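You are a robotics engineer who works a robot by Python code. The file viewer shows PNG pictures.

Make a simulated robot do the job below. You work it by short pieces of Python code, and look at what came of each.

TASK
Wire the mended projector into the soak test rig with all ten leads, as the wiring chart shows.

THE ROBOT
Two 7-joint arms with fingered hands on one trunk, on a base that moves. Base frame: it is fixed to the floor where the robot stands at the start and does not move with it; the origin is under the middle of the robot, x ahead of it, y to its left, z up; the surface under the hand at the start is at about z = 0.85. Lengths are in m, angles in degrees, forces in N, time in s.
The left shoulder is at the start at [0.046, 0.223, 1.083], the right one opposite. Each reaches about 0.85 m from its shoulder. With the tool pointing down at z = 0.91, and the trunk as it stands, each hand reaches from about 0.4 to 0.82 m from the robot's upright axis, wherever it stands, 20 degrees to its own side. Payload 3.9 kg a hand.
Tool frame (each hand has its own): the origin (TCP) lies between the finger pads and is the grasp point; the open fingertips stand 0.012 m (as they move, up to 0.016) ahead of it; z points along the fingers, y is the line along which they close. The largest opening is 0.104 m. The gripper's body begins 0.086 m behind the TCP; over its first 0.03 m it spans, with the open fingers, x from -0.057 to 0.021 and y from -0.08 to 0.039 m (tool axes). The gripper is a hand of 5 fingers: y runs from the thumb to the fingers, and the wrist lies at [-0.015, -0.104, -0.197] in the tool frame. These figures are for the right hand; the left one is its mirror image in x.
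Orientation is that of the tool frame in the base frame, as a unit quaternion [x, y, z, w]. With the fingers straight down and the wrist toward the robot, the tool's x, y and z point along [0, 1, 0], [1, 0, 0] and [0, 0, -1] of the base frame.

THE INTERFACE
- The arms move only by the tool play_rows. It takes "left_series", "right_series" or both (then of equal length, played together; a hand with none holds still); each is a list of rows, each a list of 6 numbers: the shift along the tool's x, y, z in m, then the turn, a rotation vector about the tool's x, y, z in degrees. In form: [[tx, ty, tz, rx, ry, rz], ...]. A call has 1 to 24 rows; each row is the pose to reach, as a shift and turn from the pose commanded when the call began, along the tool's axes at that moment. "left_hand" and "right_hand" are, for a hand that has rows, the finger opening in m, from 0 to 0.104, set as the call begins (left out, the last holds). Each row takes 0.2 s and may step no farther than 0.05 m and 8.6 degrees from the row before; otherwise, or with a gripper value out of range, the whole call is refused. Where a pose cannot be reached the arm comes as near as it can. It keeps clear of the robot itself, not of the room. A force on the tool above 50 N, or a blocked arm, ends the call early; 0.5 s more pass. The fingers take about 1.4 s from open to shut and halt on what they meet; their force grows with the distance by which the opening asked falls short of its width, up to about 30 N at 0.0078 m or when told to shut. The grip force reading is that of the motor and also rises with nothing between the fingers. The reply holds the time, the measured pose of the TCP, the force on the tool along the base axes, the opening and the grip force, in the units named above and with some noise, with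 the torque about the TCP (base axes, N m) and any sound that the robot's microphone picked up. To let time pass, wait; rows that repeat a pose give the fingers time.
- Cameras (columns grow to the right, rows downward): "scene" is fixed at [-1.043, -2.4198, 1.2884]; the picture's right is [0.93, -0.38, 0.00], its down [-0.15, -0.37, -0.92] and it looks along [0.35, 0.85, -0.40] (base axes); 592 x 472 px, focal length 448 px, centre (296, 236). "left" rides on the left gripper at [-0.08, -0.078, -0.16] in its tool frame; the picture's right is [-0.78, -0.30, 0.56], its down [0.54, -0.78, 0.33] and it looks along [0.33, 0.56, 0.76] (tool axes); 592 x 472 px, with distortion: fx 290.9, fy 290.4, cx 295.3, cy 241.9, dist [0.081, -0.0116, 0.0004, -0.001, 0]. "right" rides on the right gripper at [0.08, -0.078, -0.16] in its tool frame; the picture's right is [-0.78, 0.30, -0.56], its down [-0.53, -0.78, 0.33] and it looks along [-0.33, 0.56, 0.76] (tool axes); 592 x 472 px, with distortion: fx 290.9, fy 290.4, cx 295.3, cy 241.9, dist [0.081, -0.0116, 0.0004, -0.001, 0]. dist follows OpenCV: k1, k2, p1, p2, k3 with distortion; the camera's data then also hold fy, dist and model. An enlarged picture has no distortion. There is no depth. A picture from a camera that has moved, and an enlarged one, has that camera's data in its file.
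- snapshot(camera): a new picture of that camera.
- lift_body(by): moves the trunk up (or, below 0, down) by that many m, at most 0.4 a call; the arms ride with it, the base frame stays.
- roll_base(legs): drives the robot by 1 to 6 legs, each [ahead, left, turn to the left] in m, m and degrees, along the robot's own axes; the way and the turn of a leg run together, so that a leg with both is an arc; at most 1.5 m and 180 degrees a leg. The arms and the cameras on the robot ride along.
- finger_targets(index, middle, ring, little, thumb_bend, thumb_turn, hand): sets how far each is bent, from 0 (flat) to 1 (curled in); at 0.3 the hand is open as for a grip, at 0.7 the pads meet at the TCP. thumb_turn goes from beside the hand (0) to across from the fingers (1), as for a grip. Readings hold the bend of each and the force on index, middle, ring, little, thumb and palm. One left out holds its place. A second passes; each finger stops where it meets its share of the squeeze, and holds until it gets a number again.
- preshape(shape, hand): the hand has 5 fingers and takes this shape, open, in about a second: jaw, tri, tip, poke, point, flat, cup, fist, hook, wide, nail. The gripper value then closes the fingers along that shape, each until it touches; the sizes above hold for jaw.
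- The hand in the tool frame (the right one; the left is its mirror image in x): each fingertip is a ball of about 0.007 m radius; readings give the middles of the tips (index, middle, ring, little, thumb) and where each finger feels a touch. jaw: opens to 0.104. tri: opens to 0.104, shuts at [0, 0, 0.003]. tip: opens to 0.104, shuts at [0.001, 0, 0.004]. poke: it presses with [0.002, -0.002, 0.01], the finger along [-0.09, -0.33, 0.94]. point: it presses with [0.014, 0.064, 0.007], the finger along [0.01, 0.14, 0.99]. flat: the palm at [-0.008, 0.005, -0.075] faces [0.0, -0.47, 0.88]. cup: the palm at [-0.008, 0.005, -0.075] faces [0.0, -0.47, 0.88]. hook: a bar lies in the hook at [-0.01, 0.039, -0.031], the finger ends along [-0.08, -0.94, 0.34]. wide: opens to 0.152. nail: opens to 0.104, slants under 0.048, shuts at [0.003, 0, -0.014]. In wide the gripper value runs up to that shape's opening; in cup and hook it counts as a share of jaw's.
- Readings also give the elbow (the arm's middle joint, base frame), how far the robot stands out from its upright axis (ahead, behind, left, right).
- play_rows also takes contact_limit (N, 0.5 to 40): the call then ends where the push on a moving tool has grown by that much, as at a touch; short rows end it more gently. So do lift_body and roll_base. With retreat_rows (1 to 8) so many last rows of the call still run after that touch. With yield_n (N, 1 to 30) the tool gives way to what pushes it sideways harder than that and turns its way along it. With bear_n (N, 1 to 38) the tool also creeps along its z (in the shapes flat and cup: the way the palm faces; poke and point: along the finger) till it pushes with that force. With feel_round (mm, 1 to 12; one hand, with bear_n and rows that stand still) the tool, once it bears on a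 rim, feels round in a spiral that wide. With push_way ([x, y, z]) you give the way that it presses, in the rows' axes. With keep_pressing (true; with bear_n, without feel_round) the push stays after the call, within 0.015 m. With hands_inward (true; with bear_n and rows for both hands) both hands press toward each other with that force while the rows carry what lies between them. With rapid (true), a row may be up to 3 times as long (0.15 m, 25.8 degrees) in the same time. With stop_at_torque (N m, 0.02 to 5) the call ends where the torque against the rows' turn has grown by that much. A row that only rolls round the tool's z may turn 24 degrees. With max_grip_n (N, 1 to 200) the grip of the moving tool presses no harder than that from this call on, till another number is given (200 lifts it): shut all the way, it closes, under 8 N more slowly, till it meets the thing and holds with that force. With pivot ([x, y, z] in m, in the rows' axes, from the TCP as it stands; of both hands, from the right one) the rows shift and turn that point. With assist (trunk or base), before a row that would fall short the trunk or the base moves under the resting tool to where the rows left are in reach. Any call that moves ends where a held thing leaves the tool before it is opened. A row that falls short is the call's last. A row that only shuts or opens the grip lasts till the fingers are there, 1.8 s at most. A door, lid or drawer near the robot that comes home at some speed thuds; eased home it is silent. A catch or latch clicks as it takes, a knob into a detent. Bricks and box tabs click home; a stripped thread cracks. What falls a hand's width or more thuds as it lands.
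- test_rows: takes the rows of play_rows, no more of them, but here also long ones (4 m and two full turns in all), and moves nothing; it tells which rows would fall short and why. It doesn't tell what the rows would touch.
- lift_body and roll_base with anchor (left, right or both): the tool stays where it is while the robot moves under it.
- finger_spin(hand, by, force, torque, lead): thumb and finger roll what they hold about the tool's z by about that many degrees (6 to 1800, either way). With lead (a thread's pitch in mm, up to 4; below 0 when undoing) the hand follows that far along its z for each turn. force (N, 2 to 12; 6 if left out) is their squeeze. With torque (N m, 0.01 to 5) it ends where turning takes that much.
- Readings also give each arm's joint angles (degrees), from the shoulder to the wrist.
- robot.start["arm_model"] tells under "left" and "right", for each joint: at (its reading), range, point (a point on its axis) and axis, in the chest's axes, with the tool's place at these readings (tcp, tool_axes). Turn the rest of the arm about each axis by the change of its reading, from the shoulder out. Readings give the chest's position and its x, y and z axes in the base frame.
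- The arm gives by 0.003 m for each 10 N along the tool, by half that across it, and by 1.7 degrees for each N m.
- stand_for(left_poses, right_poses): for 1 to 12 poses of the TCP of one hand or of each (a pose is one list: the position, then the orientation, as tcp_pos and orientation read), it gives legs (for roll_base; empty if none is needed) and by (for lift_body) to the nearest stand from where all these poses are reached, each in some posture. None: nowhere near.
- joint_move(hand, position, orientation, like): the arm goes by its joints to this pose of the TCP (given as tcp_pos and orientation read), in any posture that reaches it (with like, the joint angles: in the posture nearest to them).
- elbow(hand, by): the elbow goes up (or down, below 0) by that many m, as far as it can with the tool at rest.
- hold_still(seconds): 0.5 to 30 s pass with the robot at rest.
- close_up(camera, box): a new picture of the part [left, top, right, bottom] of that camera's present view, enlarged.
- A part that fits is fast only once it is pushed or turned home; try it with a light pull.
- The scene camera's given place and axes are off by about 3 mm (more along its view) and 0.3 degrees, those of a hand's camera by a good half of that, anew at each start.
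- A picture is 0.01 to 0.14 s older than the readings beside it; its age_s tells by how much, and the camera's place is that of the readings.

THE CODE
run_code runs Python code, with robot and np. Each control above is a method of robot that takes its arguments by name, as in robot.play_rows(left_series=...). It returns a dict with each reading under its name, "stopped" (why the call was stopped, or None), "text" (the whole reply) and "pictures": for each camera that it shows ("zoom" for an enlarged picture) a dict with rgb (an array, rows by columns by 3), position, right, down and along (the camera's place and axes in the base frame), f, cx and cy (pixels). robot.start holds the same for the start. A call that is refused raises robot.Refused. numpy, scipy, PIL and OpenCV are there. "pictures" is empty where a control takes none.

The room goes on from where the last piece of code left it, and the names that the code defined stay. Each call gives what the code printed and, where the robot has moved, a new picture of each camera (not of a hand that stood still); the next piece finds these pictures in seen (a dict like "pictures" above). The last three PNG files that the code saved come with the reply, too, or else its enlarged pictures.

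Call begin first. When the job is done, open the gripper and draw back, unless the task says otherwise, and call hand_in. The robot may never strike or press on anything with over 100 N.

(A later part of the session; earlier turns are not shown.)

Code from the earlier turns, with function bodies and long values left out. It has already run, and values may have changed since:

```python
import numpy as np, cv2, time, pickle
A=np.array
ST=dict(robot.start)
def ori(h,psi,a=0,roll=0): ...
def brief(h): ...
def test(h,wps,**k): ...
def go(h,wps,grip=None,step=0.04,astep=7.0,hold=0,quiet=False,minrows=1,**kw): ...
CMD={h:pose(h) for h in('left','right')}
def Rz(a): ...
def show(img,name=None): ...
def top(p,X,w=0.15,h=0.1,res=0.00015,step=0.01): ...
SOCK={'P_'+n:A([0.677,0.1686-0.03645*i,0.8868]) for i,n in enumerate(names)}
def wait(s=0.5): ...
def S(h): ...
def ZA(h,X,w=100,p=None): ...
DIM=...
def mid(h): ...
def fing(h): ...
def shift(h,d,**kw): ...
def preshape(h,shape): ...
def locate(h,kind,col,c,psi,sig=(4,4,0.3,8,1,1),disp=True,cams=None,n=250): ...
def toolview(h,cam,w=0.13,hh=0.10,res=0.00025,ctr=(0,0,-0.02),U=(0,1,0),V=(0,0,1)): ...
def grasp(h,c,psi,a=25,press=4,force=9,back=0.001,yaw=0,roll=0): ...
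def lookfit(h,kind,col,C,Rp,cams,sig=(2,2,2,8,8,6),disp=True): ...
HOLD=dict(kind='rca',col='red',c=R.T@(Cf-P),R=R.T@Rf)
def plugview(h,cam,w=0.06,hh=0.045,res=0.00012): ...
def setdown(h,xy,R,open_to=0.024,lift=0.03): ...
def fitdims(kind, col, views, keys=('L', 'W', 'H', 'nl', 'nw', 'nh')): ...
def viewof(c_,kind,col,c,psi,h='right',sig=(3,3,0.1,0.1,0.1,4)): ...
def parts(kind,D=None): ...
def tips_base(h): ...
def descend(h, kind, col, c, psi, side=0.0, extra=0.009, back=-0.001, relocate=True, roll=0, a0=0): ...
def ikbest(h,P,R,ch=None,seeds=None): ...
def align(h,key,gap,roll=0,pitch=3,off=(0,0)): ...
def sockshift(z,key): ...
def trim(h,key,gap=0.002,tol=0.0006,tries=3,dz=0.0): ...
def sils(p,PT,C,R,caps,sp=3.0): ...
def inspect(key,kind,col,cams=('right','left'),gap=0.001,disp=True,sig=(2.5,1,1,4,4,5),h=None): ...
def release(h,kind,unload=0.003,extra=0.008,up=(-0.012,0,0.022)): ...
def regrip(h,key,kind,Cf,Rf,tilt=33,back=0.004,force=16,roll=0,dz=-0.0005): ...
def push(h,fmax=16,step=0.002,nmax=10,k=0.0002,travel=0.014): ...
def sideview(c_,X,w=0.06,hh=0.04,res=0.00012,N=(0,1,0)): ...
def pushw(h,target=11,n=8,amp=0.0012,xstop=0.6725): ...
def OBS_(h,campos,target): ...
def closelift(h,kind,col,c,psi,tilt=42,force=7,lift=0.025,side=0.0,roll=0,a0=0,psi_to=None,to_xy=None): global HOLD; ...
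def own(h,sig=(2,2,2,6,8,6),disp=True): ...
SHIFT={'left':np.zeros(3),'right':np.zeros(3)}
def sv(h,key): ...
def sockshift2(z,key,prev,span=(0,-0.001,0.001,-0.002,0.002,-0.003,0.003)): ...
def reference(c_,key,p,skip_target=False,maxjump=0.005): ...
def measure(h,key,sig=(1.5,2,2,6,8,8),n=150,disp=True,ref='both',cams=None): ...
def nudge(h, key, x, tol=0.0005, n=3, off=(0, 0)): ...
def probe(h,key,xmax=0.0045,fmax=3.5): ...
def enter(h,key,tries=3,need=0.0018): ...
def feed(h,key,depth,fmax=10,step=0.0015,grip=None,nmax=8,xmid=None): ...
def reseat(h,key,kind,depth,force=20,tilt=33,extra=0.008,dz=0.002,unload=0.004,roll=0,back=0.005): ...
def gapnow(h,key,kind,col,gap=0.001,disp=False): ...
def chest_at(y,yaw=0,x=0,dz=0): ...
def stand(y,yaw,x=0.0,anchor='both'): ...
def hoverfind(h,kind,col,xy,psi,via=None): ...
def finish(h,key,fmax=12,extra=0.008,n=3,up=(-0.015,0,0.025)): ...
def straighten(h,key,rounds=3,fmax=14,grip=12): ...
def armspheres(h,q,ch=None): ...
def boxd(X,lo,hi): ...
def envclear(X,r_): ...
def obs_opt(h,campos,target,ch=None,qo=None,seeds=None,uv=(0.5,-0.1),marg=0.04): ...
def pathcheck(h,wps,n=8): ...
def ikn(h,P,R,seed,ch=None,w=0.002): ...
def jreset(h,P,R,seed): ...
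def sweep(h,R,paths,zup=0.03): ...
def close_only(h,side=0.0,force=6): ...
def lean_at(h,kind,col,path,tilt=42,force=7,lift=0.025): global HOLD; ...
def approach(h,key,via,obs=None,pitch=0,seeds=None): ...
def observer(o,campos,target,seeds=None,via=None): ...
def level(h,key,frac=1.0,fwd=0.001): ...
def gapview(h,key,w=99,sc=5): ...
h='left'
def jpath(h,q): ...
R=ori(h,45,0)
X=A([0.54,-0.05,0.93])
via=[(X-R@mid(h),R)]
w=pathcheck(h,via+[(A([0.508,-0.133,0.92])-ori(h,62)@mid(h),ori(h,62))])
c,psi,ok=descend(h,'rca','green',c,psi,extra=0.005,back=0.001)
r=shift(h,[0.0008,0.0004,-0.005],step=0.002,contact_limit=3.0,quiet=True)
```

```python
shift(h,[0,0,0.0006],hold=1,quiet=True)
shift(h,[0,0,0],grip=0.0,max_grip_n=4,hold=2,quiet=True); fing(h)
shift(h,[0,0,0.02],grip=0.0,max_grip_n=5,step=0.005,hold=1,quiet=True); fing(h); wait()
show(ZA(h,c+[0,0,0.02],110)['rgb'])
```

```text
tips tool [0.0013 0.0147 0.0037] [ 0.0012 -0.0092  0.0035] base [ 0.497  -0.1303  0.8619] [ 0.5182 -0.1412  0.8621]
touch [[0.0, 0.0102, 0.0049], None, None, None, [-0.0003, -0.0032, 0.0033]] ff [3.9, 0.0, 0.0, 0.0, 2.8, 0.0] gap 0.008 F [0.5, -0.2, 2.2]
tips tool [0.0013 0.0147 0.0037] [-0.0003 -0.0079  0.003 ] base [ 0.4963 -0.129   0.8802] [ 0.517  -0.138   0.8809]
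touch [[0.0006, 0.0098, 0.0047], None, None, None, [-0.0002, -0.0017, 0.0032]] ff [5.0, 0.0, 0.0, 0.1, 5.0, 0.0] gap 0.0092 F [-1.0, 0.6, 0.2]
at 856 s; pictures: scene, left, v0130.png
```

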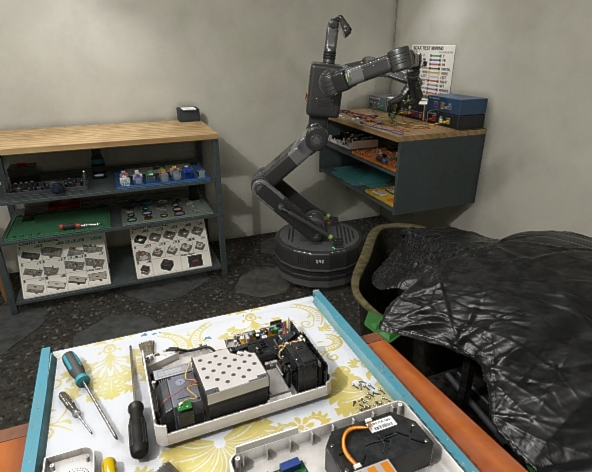

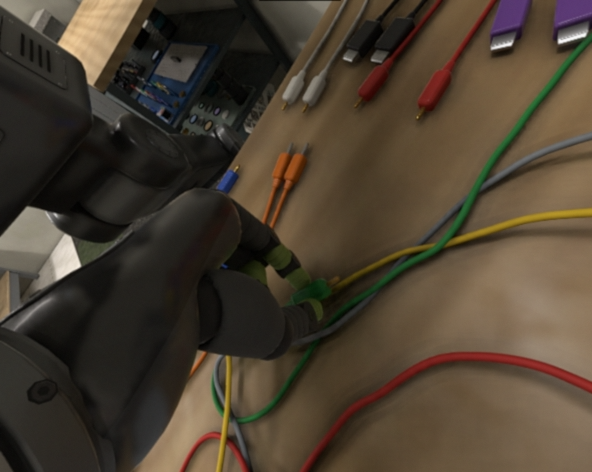

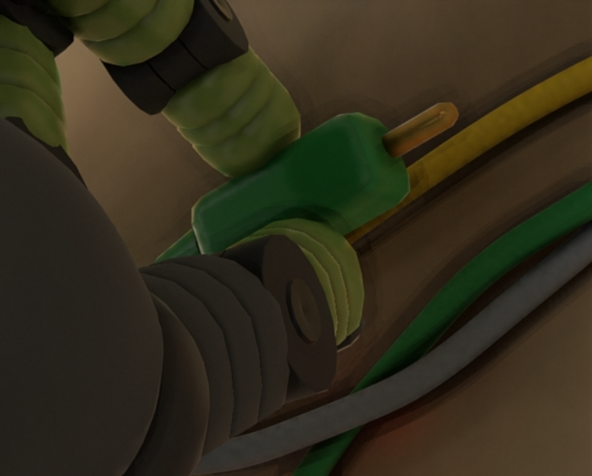

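```python
m=mid(h)
def at(x,y,z,psi,a=0,h='left'): R=ori(h,psi,a); return (A([x,y,z])-R@mid(h),R)
for p in [(0.52,-0.09,0.895,62),(0.545,-0.02,0.90,62),(0.57,0.05,0.90,55)]:
    wp=[at(*p)]; t=test(h,wp).split('\n')[0]; assert 'every' in t,t
    go(h,wp,step=0.015,astep=4,quiet=True,hold=1,grip=0.0,max_grip_n=6); print(ST[h+'_force'],ST[h+'_finger forces'],ST[h+'_finger_gap'],ST[h+'_joint angles'])
wait(); show(top(S('right'),A([0.5,-0.22,0.853]),0.55,0.42,0.0007,0.05))
```

```text
[-0.2, 0.4, 0.1] [6.1, 0.0, 0.0, 0.0, 6.1, 0.1] 0.0092 [110.4, 48.8, -115.1, 85.1, -61.2, 109.5, 29.8]
[-0.7, 0.1, 0.2] [6.1, 0.0, 0.0, 0.1, 6.0, 0.0] 0.0092 [111.2, 55.3, -115.7, 80.3, -67.4, 114.0, 19.1]
[0.8, 0.1, -1.2] [6.1, 0.0, 0.0, 0.1, 6.1, 0.0] 0.0092 [112.5, 59.8, -117.7, 76.2, -77.4, 116.3, 2.4]
at 862 s; pictures: scene, left, v0131.png
```

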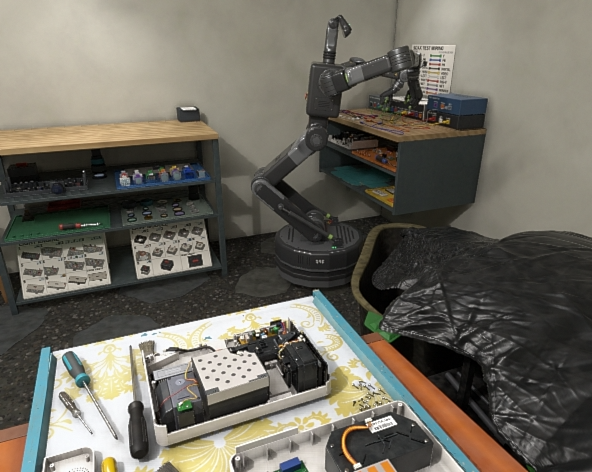

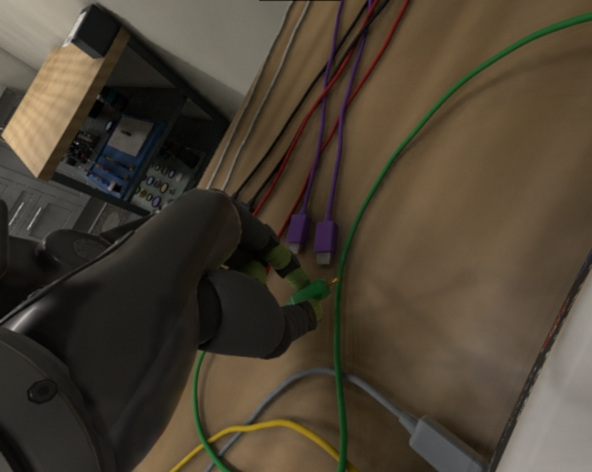

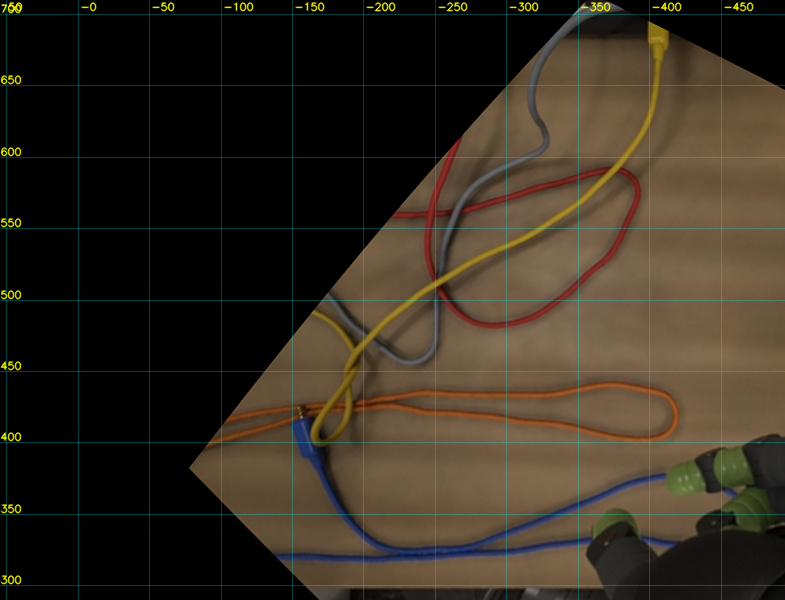

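```python
wp=[at(0.595,0.12,0.89,35),at(0.615,0.18,0.88,10)]
t=test(h,wp+[at(0.615,0.18,0.858,10)]).split('\n')[0]; print(t); assert 'every' in t
go(h,wp,step=0.015,astep=4,hold=1); fing(h); wait()
show(ZA(h,A([0.615,0.18,0.87]),130)['rgb'])
```

```text
every row is in reach
left P=[0.6146 0.1786 0.8817] F=[0.7, 0.3, -0.7] gap=0.0091 gf=6.3 q=[116.5, 73.4, -122.6, 81.5, -110.6, 102.6, -50.8]
tips tool [0.0013 0.0147 0.0037] [-0.0013 -0.0072  0.0031] base [0.6108 0.1928 0.878 ] [0.6171 0.1717 0.8786]
touch [[-0.0006, 0.0093, 0.0031], None, None, None, [-0.0009, -0.0016, 0.0015]] ff [5.4, 0.1, 0.0, 0.1, 5.4, 0.0] gap 0.0091 F [0.7, 0.3, -0.7]
at 866 s; pictures: scene, left, v0132.png
```

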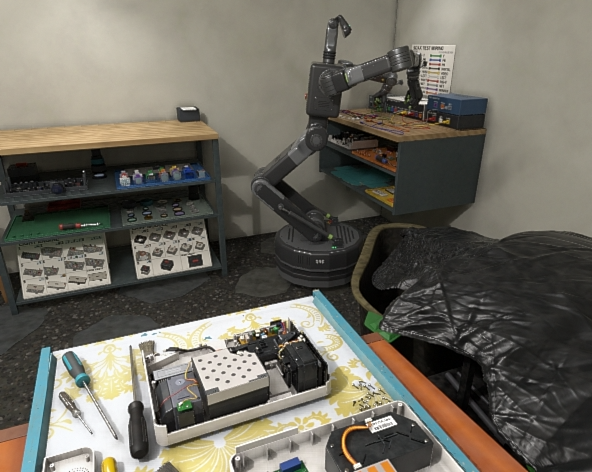

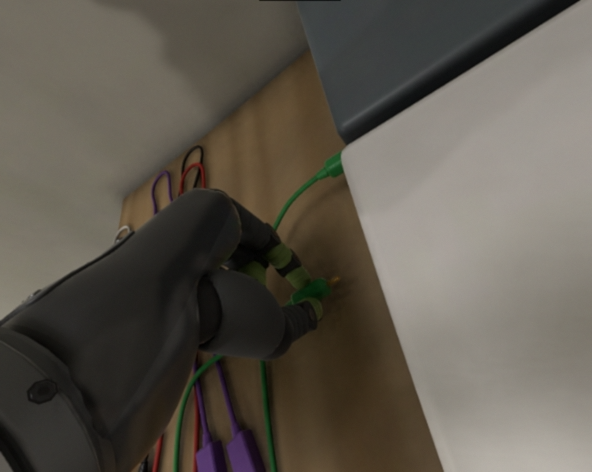

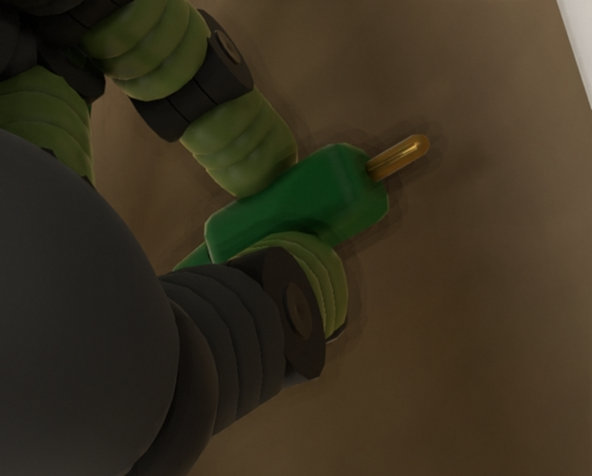

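```python
r=shift(h,[0,0,-0.022],step=0.003,contact_limit=2.0,quiet=True); print(r['stopped'],tips_base(h))
shift(h,[0,0,0.0005],grip=0.0165,hold=3,quiet=True)
r=shift(h,[0,0,-0.008],step=0.002,contact_limit=3.0,quiet=True); print(r['stopped']); fing(h); wait()
X=sum(tips_base(h))/2
c,psi=locate(h,'rca','green',X,10,sig=(3,3,0.3,6,1,1),n=160); print(X)
```

```text
stopped in row 8 (left hand): the force on the tool changed by as much as was asked; the commanded pose now lies on the row's line, as far along as the tool got (array([0.6126, 0.1941, 0.8595]), array([0.6152, 0.1716, 0.8612]))
stopped in row 4 (left hand): the force on the tool changed by as much as was asked; the commanded pose now lies on the row's line, as far along as the tool got
tips tool [0.0002 0.0163 0.004 ] [ 0.0003 -0.0165  0.0015] base [0.6127 0.1938 0.8577] [0.6184 0.1615 0.8602]
touch None ff [0.0, 0.1, 0.1, 0.1, 0.1, 0.1] gap 0.0189 F [-0.5, 0.1, -0.4]
plug at [0.618 0.179 0.857] [10.7 -0.3 -0.5] 39.6
[0.6156 0.1777 0.859 ]
at 872 s; pictures: scene, left, v0133.png
```

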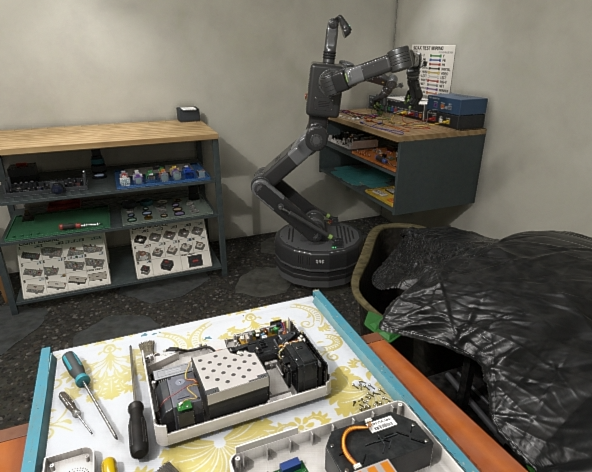

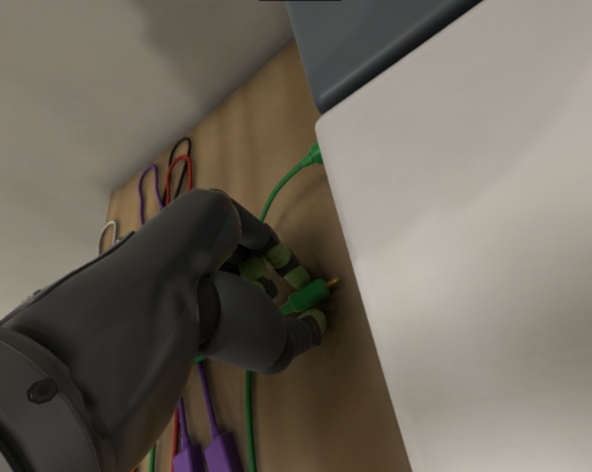

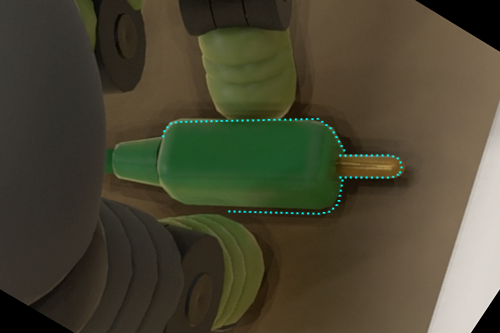

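```python
closelift(h,'rca','green',c,10,tilt=42,force=8); wait(); own(h); print(brief(h),ST['left_elbow'])
```

```text
tips tool [-0.0006  0.01    0.005 ] [ 0.0002 -0.0118  0.0024] base [0.6139 0.1871 0.8576] [0.617  0.1655 0.8602]
touch [[-0.0022, 0.0088, 0.0091], None, None, None, [-0.0004, -0.0056, 0.0029]] ff [9.1, 0.0, 0.0, 0.0, 4.9, 0.0] gap 0.0027 F [-0.2, 1.7, 4.3]
after lean F [-0.3, 1.1, 0.7] [4.6, 0.0, 0.0, 0.0, 4.8, 0.1]
tips tool [-0.0014  0.0101  0.0058] [-0.0017 -0.0114  0.0025] base [0.6145 0.1885 0.8853] [0.6162 0.167  0.888 ]
touch [[-0.0013, 0.0064, 0.0053], None, None, None, [-0.0016, -0.005, 0.003]] ff [8.0, 0.0, 0.0, 0.1, 8.0, 0.1] gap 0.0025 F [0.1, -0.5, 0.4]
in hand: pinch in plug frame mm [-0.1  2.2  2. ] ypr [10.8 15.3  2.1] rel tilt 26.5 33.5
left P=[0.6114 0.1777 0.8887] F=[0.1, -0.6, 0.4] gap=0.0025 gf=7.9 q=[111.3, 90.1, -121.2, 113.3, -147.0, 93.9, -12.8] [0.2754, 0.2516, 1.1011]
at 878 s; pictures: scene, left, v0134.png
```

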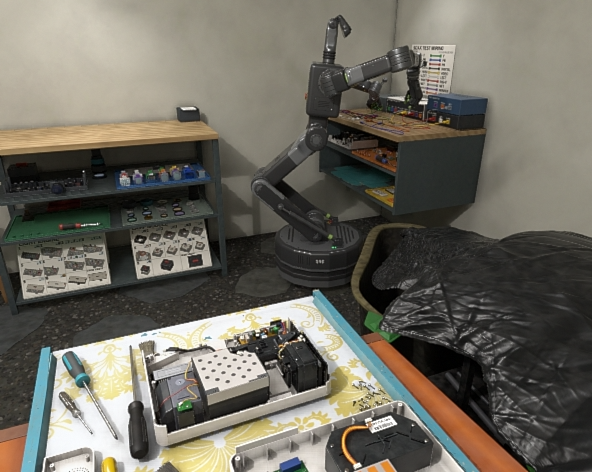

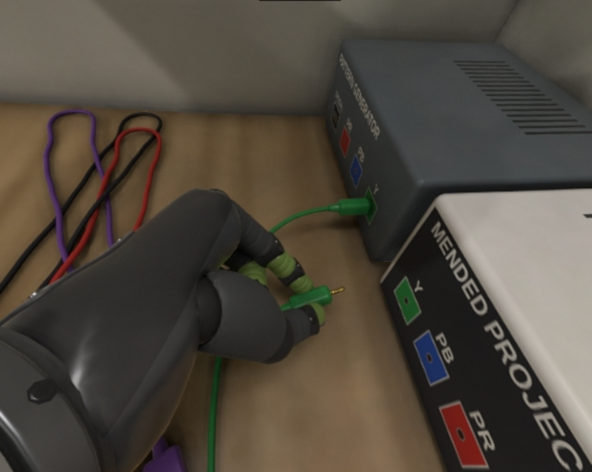

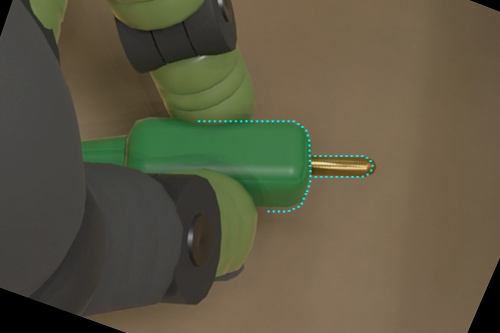

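```python
key='P_Y'
approach(h,key,via=[],obs=[0.56,-0.22,1.02],seeds=[[85.6, -15.3, -86.7, 68.0, -64.6, 42.7, -57.4]])
```

```text
left P=[0.6378 0.1739 0.8878] F=[0.2, -0.1, -0.3] gap=0.0025 gf=7.7 q=[113.9, 88.4, -116.7, 102.8, -133.5, 86.8, -39.0]
tips tool [-0.0014  0.0101  0.0058] [-0.0017 -0.0114  0.0025] base [0.6419 0.1837 0.8828] [0.6402 0.1624 0.8869]
touch [[-0.0015, 0.0058, 0.0055], None, None, None, [-0.0013, -0.006, 0.0027]] ff [8.0, 0.1, 0.0, 0.0, 8.1, 0.1] gap 0.0025 F [0.2, -0.1, -0.3]
q [ 85. -13. -88.  64. -58.  45. -52.] cam [ 0.5599 -0.2201  1.0201] img [ 0.65 -0.15] clear 0.025 other 0.088 tcp [ 0.4866 -0.05    0.9589]
path: env 0.025 other 0.088 ikerr 0.0 end q [ 85. -13. -88.  64. -57.  45. -52.]
right P=[ 0.4861 -0.0469  0.9615] F=[-0.4, 0.5, 0.6] gap=0.0219 gf=0.0 q=[85.6, -13.2, -88.1, 64.4, -57.4, 45.4, -51.5]
elbow [0.2662, -0.4849, 1.0566]
tip-sock [-18.33  -0.22  -0.02] ypr [ -2.1   3.4 -13.4] score 105 moved [ 1.1  0.8 -1.8] shifts [[1.0, -1.2, 0.0], [-0.1, -1.2, -3.3]]
servo err mm [0.1  0.42 0.24] F [0.0, -0.9, -0.2]
tip-sock [-8.35  1.17  0.46] ypr [  0.3   0.7 -14.5] score 103 moved [ 0.5  0.5 -0.1] shifts [[0.6, -0.4, 0.1], [0.0, -1.2, -3.2]]
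at 885 s; pictures: scene, right, left, v0135.png
```

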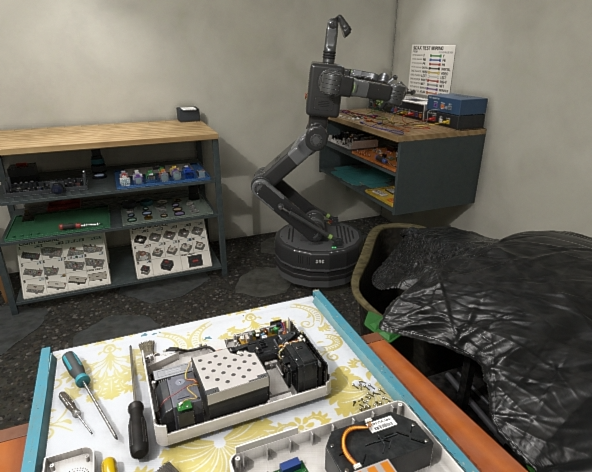

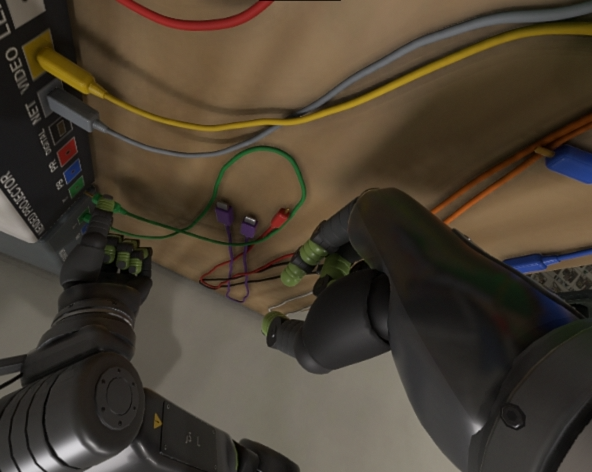

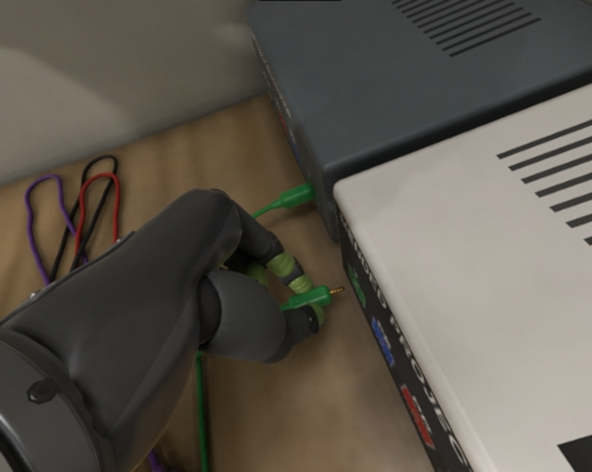

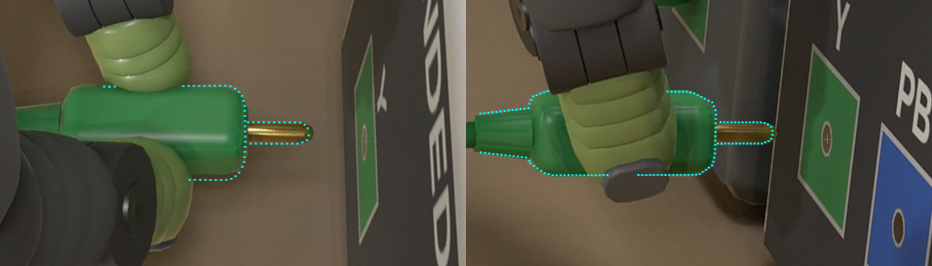

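```python
ok=enter(h,key,tries=1,need=0.001); print(ok)
```

```text
tip-sock [-5.21  0.24  0.19] ypr [  0.3   0.6 -14.2] score 106 moved [-0.2  0.3  0.5] shifts [[0.6, -1.3, -0.0], [-0.0, -1.2, -3.3]]
  probe [-0.6 -2.2  0.6] F [-0.5  0.4 -0.4]
  probe [ 0.9  1.1 -0.4] F [-2.  -0.3  0.1]
  probe [ 2.2  0.1 -2.1] F [-2.1 -0.3  0.2]
  probe [ 2.7  0.9 -0.5] F [-2.6  0.5 -0.5]
  probe [ 3.5  2.1 -1.4] F [-4.5  0.4 -0.2]
tip-sock [ 3.19  1.34 -0.39] ypr [  0.7   1.7 -14.2] score 91 moved [-0.3 -0.8  0.5] shifts [[1.8, -1.3, 0.1], [-0.1, -1.2, -3.2]]
True
at 892 s; pictures: scene, left, v0136.png
```

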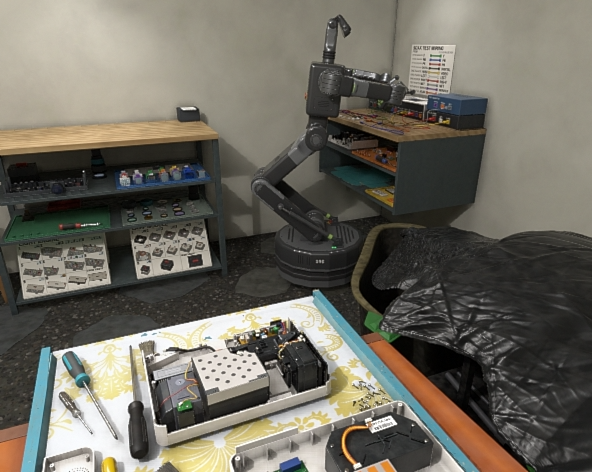

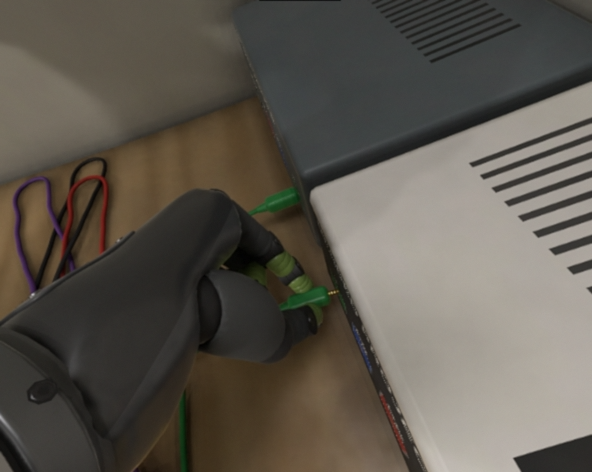

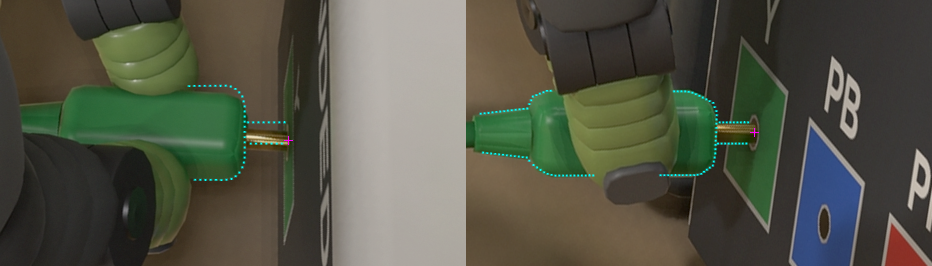

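```python
feed(h,key,0.0105,grip=11,fmax=11.5); measure(h,key,sig=(2,1,1,3,4,4),disp=False)
ok=straighten(h,key,rounds=2); print(ok); show(HOLD['img'])
```

```text
feed [ 5.  -0.2  1.6] F [-4.2 -0.5  0.1] ff 10.7 [] 
  feed [5.8 2.1 1.5] F [-7.5 -0.5  0.6] ff 10.6 [] 
  feed [5.8 0.5 0.1] F [-10.1  -0.1   0.5] ff 10.8 [] 
  feed [ 6.1  0.5 -0.4] F [-11.8  -0.4   1.2] ff 10.9 [] 
left keeps old shift
tip-sock [ 4.39 -0.05  0.05] ypr [ -4.8   2.5 -14.7] score 82 moved [-1.6  1.7 -0. ] shifts [[1.8, -1.3, 0.1], [1.1, -1.1, -1.9]]
  str [ 0.5 -2.   1.1] dx 1.6 [-10.3, 2.0, 0.5]
  push dx 3.9 [-8.0, 0.3, 1.3]
  push dx 4.5 [-9.7, 0.0, 1.9]
  push dx 4.7 [-10.9, 0.9, 1.0]
left keeps old shift
tip-sock [ 9.65 -1.14  0.41] ypr [ -3.2   1.  -16.6] score 56 moved [ 0.5  0.1 -0.6] shifts [[1.8, -1.3, 0.1], [1.2, -1.1, -1.9]]
True
at 898 s; pictures: scene, left, v0137.png
```

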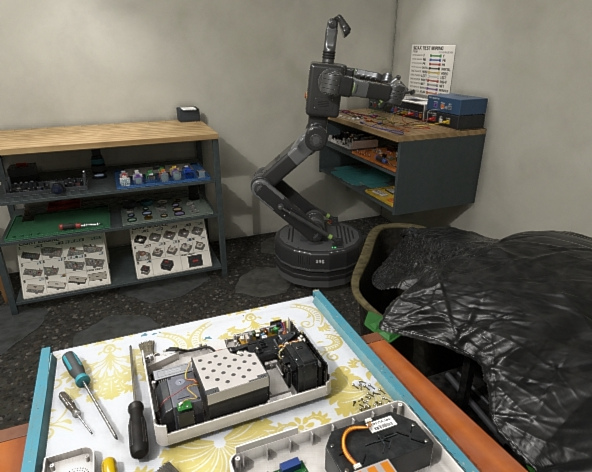

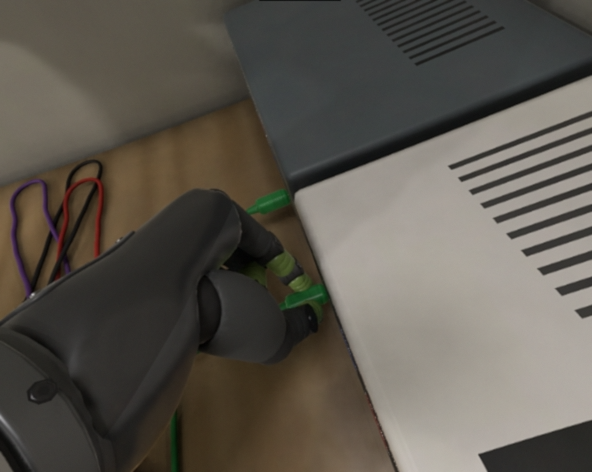

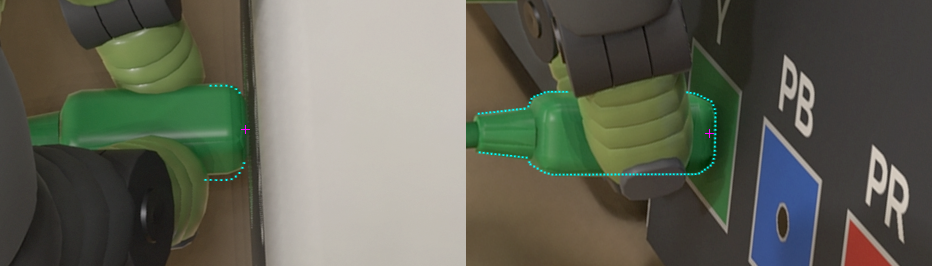

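```python
finish(h,key); a=gapview('left','P_Y'); b=gapview('left','G_Y'); show(np.hstack([a,b])[::2,::2])
```

```text
press [-12.4, 0.0, 0.3]
F before opening [-6.8, 2.5, 1.2]
P_Y front-sock mm [-0.01 -0.1   0.21] [ 1.  -0.3 -4.2] 121 shifts [[1.2, -1.0, 0.0], [-0.3, -0.8, -2.5]]
P_Y cam [0.665  0.1037 1.0932] px/mm in crop 39.5
G_Y cam [0.665  0.1037 1.0932] px/mm in crop 33.1
at 903 s; pictures: scene, left, v0138.png, v0139.png
```

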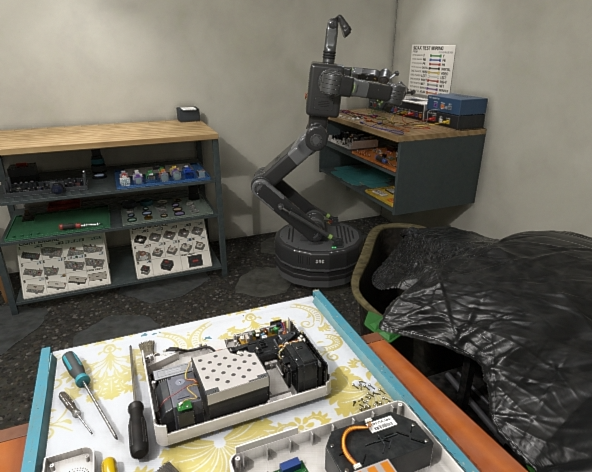

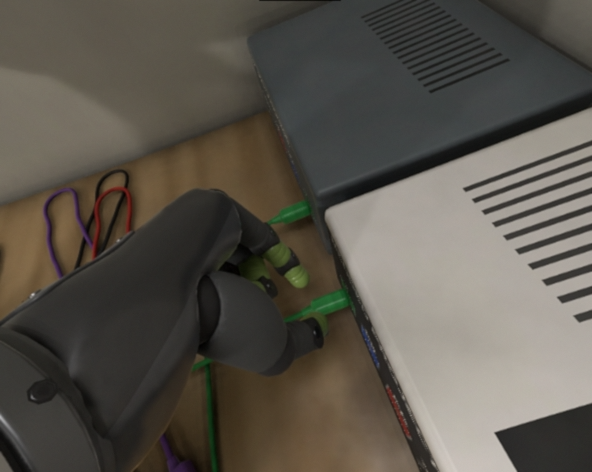

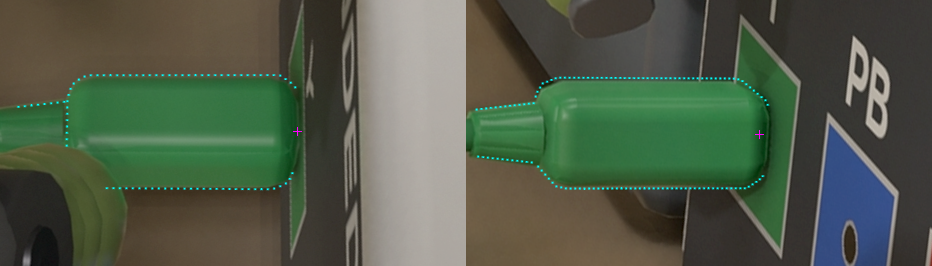

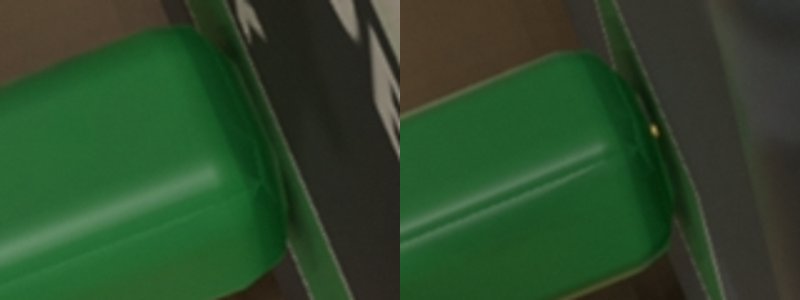

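```python
key='G_Y'; s=SOCK[key]; D=DIM['rca']; X=s+[0.009-D['nl']-D['L']/2-0.005,0,0.002]; R=ori(h,0,30)
SHIFT['left']=A([0.0005,-0.0005,0])
P0,R0=CMD[h]
go(h,[(P0+[0,0,0.01],R0),(X+[0,0,0.035]-R@mid(h),R),(X+[0,0,0.015]-R@mid(h),R)],quiet=True,hold=1,astep=4,step=0.02)
reseat(h,key,'rca',0.009,force=18,tilt=30,unload=0)
push(h,fmax=12,step=0.002,nmax=8)
release(h,'rca',unload=0.005)
a=gapview('left','G_Y'); show(a[::2,::2])
```

```text
regrip err [ 0.7  0.9 -0.6] F [-0.3, -0.5, 0.0]
  F [1.4, 0.6, 0.2] ff [17.8, 0.0, 0.0, 0.0, 17.2, 0.1] gap 0.006
dx -1.3 mid [0.6637 0.2613 0.8842] F [-3.1  0.6 -0.9] ff 18.2 [] 
dx -0.2 mid [0.6645 0.2622 0.8833] F [-4.7  1.3 -0.7] ff 18.2 [] 
dx 0.2 mid [0.6649 0.2624 0.8834] F [-7.8  1.   0. ] ff 18.0 [] 
dx 2.3 mid [0.6664 0.2625 0.8843] F [-12.3   1.    0.6] ff 17.8 [] 
F before opening [-4.6, 0.8, 0.3]
G_Y cam [0.6437 0.189  1.0848] px/mm in crop 40.2
at 918 s; pictures: scene, left, v0140.png
```

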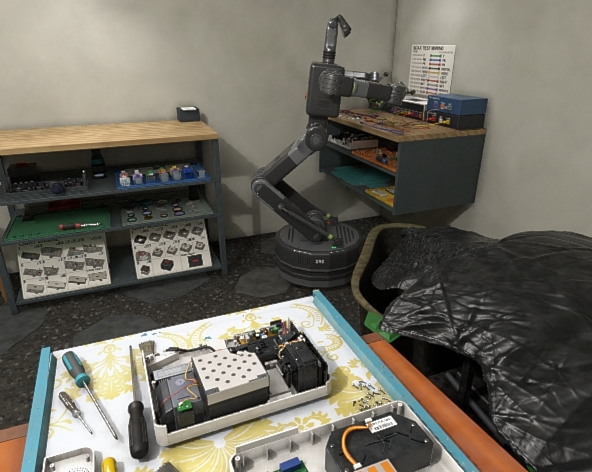

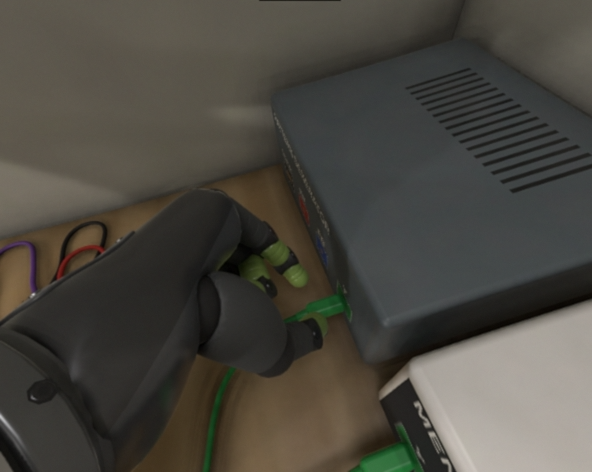

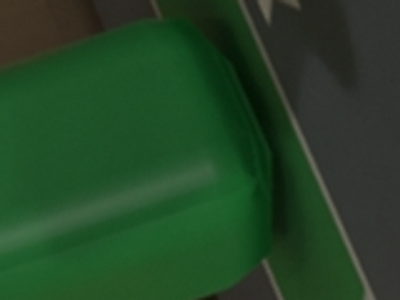

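```python
go(h,[(A([0.654,0.24,0.925]),ori(h,0,21))],astep=4,quiet=True,hold=1); wait()
a=gapview('left','G_Y'); b=gapview('left','P_Y'); show(np.hstack([a,b])[::2,::2])
# right hand to look at the purple plugs
P,R,q=obs_opt('right',[0.52,-0.10,1.12],[0.48,0.10,0.85]); w=pathcheck('right',[(P,R)]); t=test('right',[(P,R)]).split('\n')[0]
assert 'every' in t and w[0]>0 and w[1]>0.02
go('right',[(P,R)],hold=1); wait(); pr=S('right')
show(top(pr,A([0.49,0.15,0.853]),0.6,0.40,0.00055,0.05))
```

```text
G_Y cam [0.6706 0.1624 1.0982] px/mm in crop 36.9
P_Y cam [0.6706 0.1624 1.0982] px/mm in crop 41.4
q [ 97. -15. -90.  69. -70.  63. -85.] cam [ 0.4986 -0.1322  1.1199] img [ 0.45 -0.16] clear 0.039 other 0.187 tcp [ 0.4189 -0.0733  0.9518]
path: env 0.028 other 0.162 ikerr 0.0 end q [ 98. -15. -91.  69. -69.  62. -85.]
right P=[ 0.419  -0.0714  0.952 ] F=[-0.3, -0.4, -0.2] gap=0.0219 gf=0.1 q=[97.8, -15.6, -90.2, 68.6, -69.1, 62.8, -85.1]
at 922 s; pictures: scene, right, left, v0141.png, v0142.png
```

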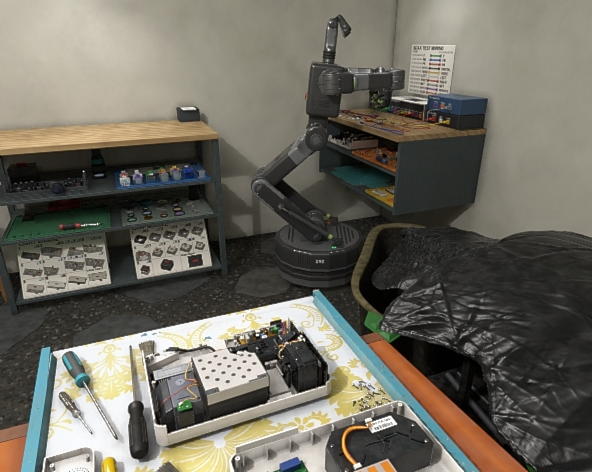

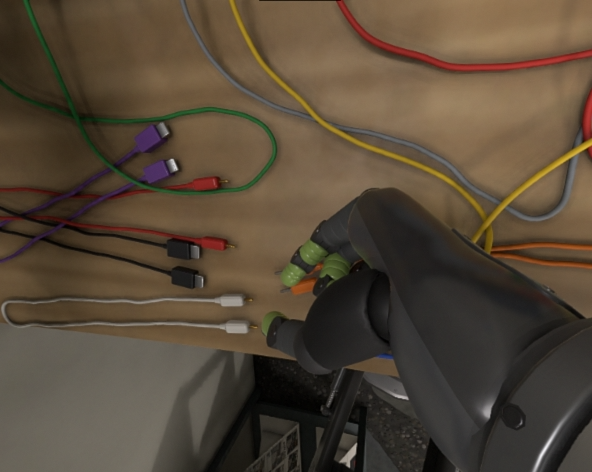

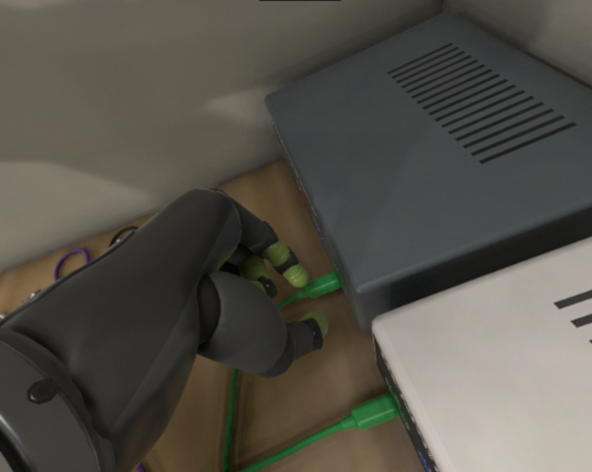

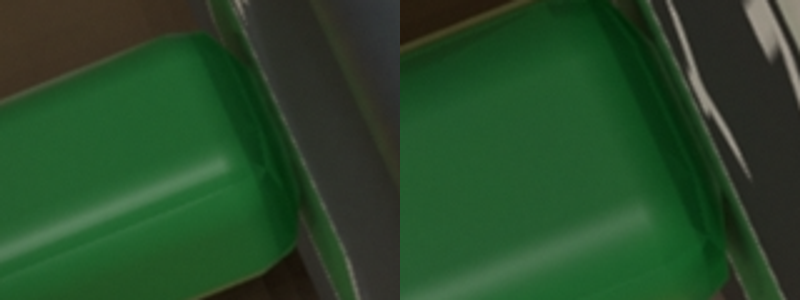

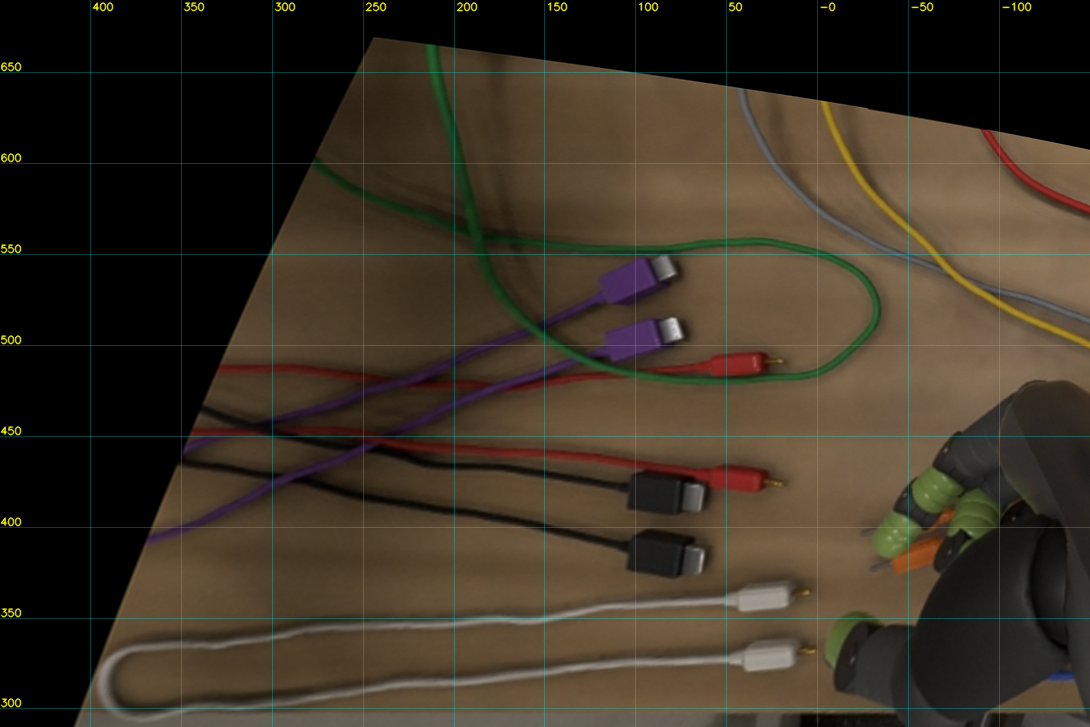

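```python
zp=ZA('right',A([0.52,0.098,0.856]),99,pr); zk=ZA('right',A([0.40,0.085,0.856]),99,pr)
show(np.hstack([zp['rgb'],zk['rgb']]))
show(np.hstack([top(zp,A([0.52,0.098,0.862]),0.07,0.07,0.00013,0.01),top(zk,A([0.40,0.085,0.862]),0.07,0.07,0.00013,0.01)]))
```

```text
at 922 s; pictures: v0143.png, v0144.png
```

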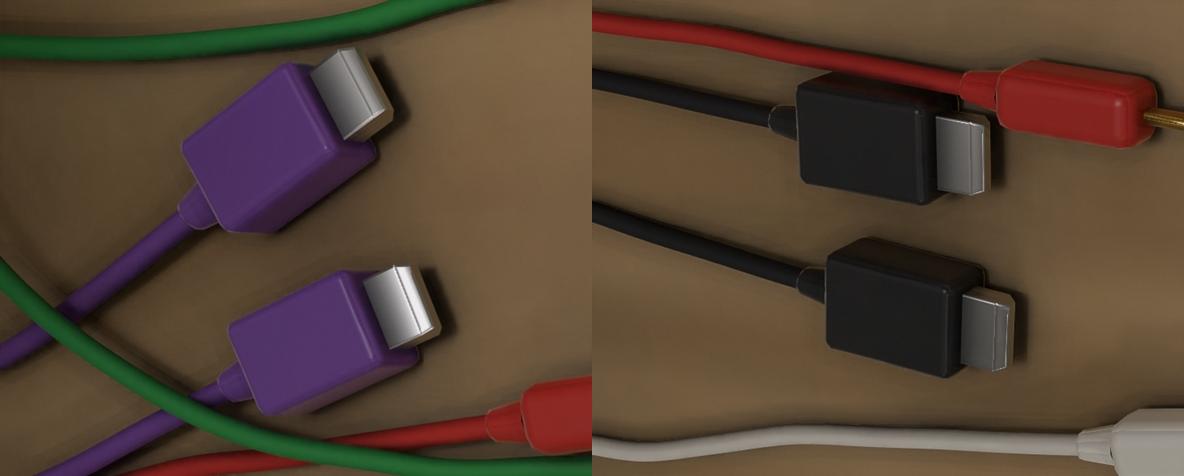

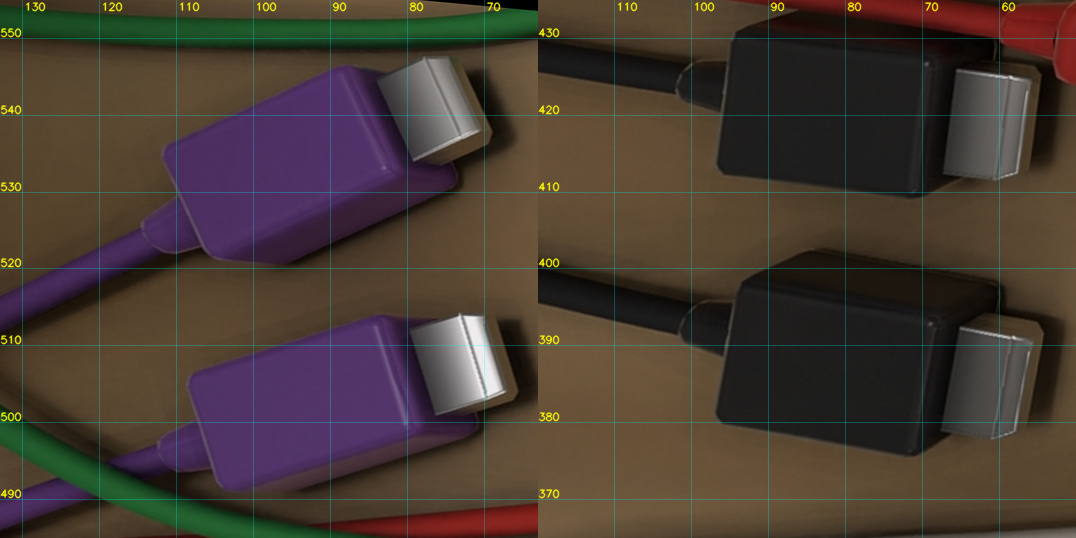

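```python
DIM['usb'].update(L=0.027,W=0.0168,H=0.012,nl=0.0095,nw=0.012,nh=0.0045,tl=0.002,tsw=0.0007,tsh=0.0007,r=0.0014)
DIM['hdmi'].update(L=0.027,W=0.0195,H=0.012,nl=0.0095,nw=0.0143,nh=0.0048,tl=0.002,tsw=0.0007,tsh=0.0007,r=0.0014)
VP=[viewof('right','usb','purple',(0.533,0.096),-64),viewof('right','usb','purple',(0.502,0.094),-73)]
VK=[viewof('right','hdmi','black',(0.388,0.083),-99)]
h='right'; P,R=CMD[h]; wp=[(A([0.40,-0.30,0.99]),Rz(-25)@R)]
w=pathcheck(h,wp); t=test(h,wp).split('\n')[0]; assert w[0]>0 and 'every' in t
go(h,wp)
h='left'
via=[at(0.61,0.22,0.945,-10,15),at(0.56,0.16,0.93,-45,0)]
w=pathcheck(h,via+[at(0.533,0.10,0.90,-64)]); print(test(h,via+[at(0.533,0.10,0.90,-64),at(0.502,0.094,0.858,-73)]))
```

```text
[0.5338 0.0969 0.8569] [-65.    0.1  -0. ] 76.88728936996584
[0.5024 0.094  0.8569] [-73.    0.1   0. ] 80.86459810841794
[0.3872 0.0826 0.8569] [-100.6    0.1    0. ] 86.03177606007456
path: env 0.046 other 0.217 ikerr 0.0 end q [105.  26. -93. 105. -74.  57. -63.]
right P=[ 0.4032 -0.2974  0.9887] F=[1.1, 0.4, -0.1] gap=0.0219 gf=0.0 q=[105.2, 25.1, -93.2, 104.6, -73.9, 56.9, -62.8]
path: env -0.025 other 0.258 ikerr 0.0 end q [ 111.  102. -105.  126. -128.   82. -104.]
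every row is in reach
left fingertips at the last pose, as now bent (base frame): [[0.518, 0.1, 0.854], [0.494, 0.101, 0.906], [0.486, 0.117, 0.913], [0.482, 0.128, 0.921], [0.483, 0.09, 0.855]]
at 924 s; pictures: scene, right, 1828_zoom.png, 1830_zoom.png, 1832_zoom.png
```

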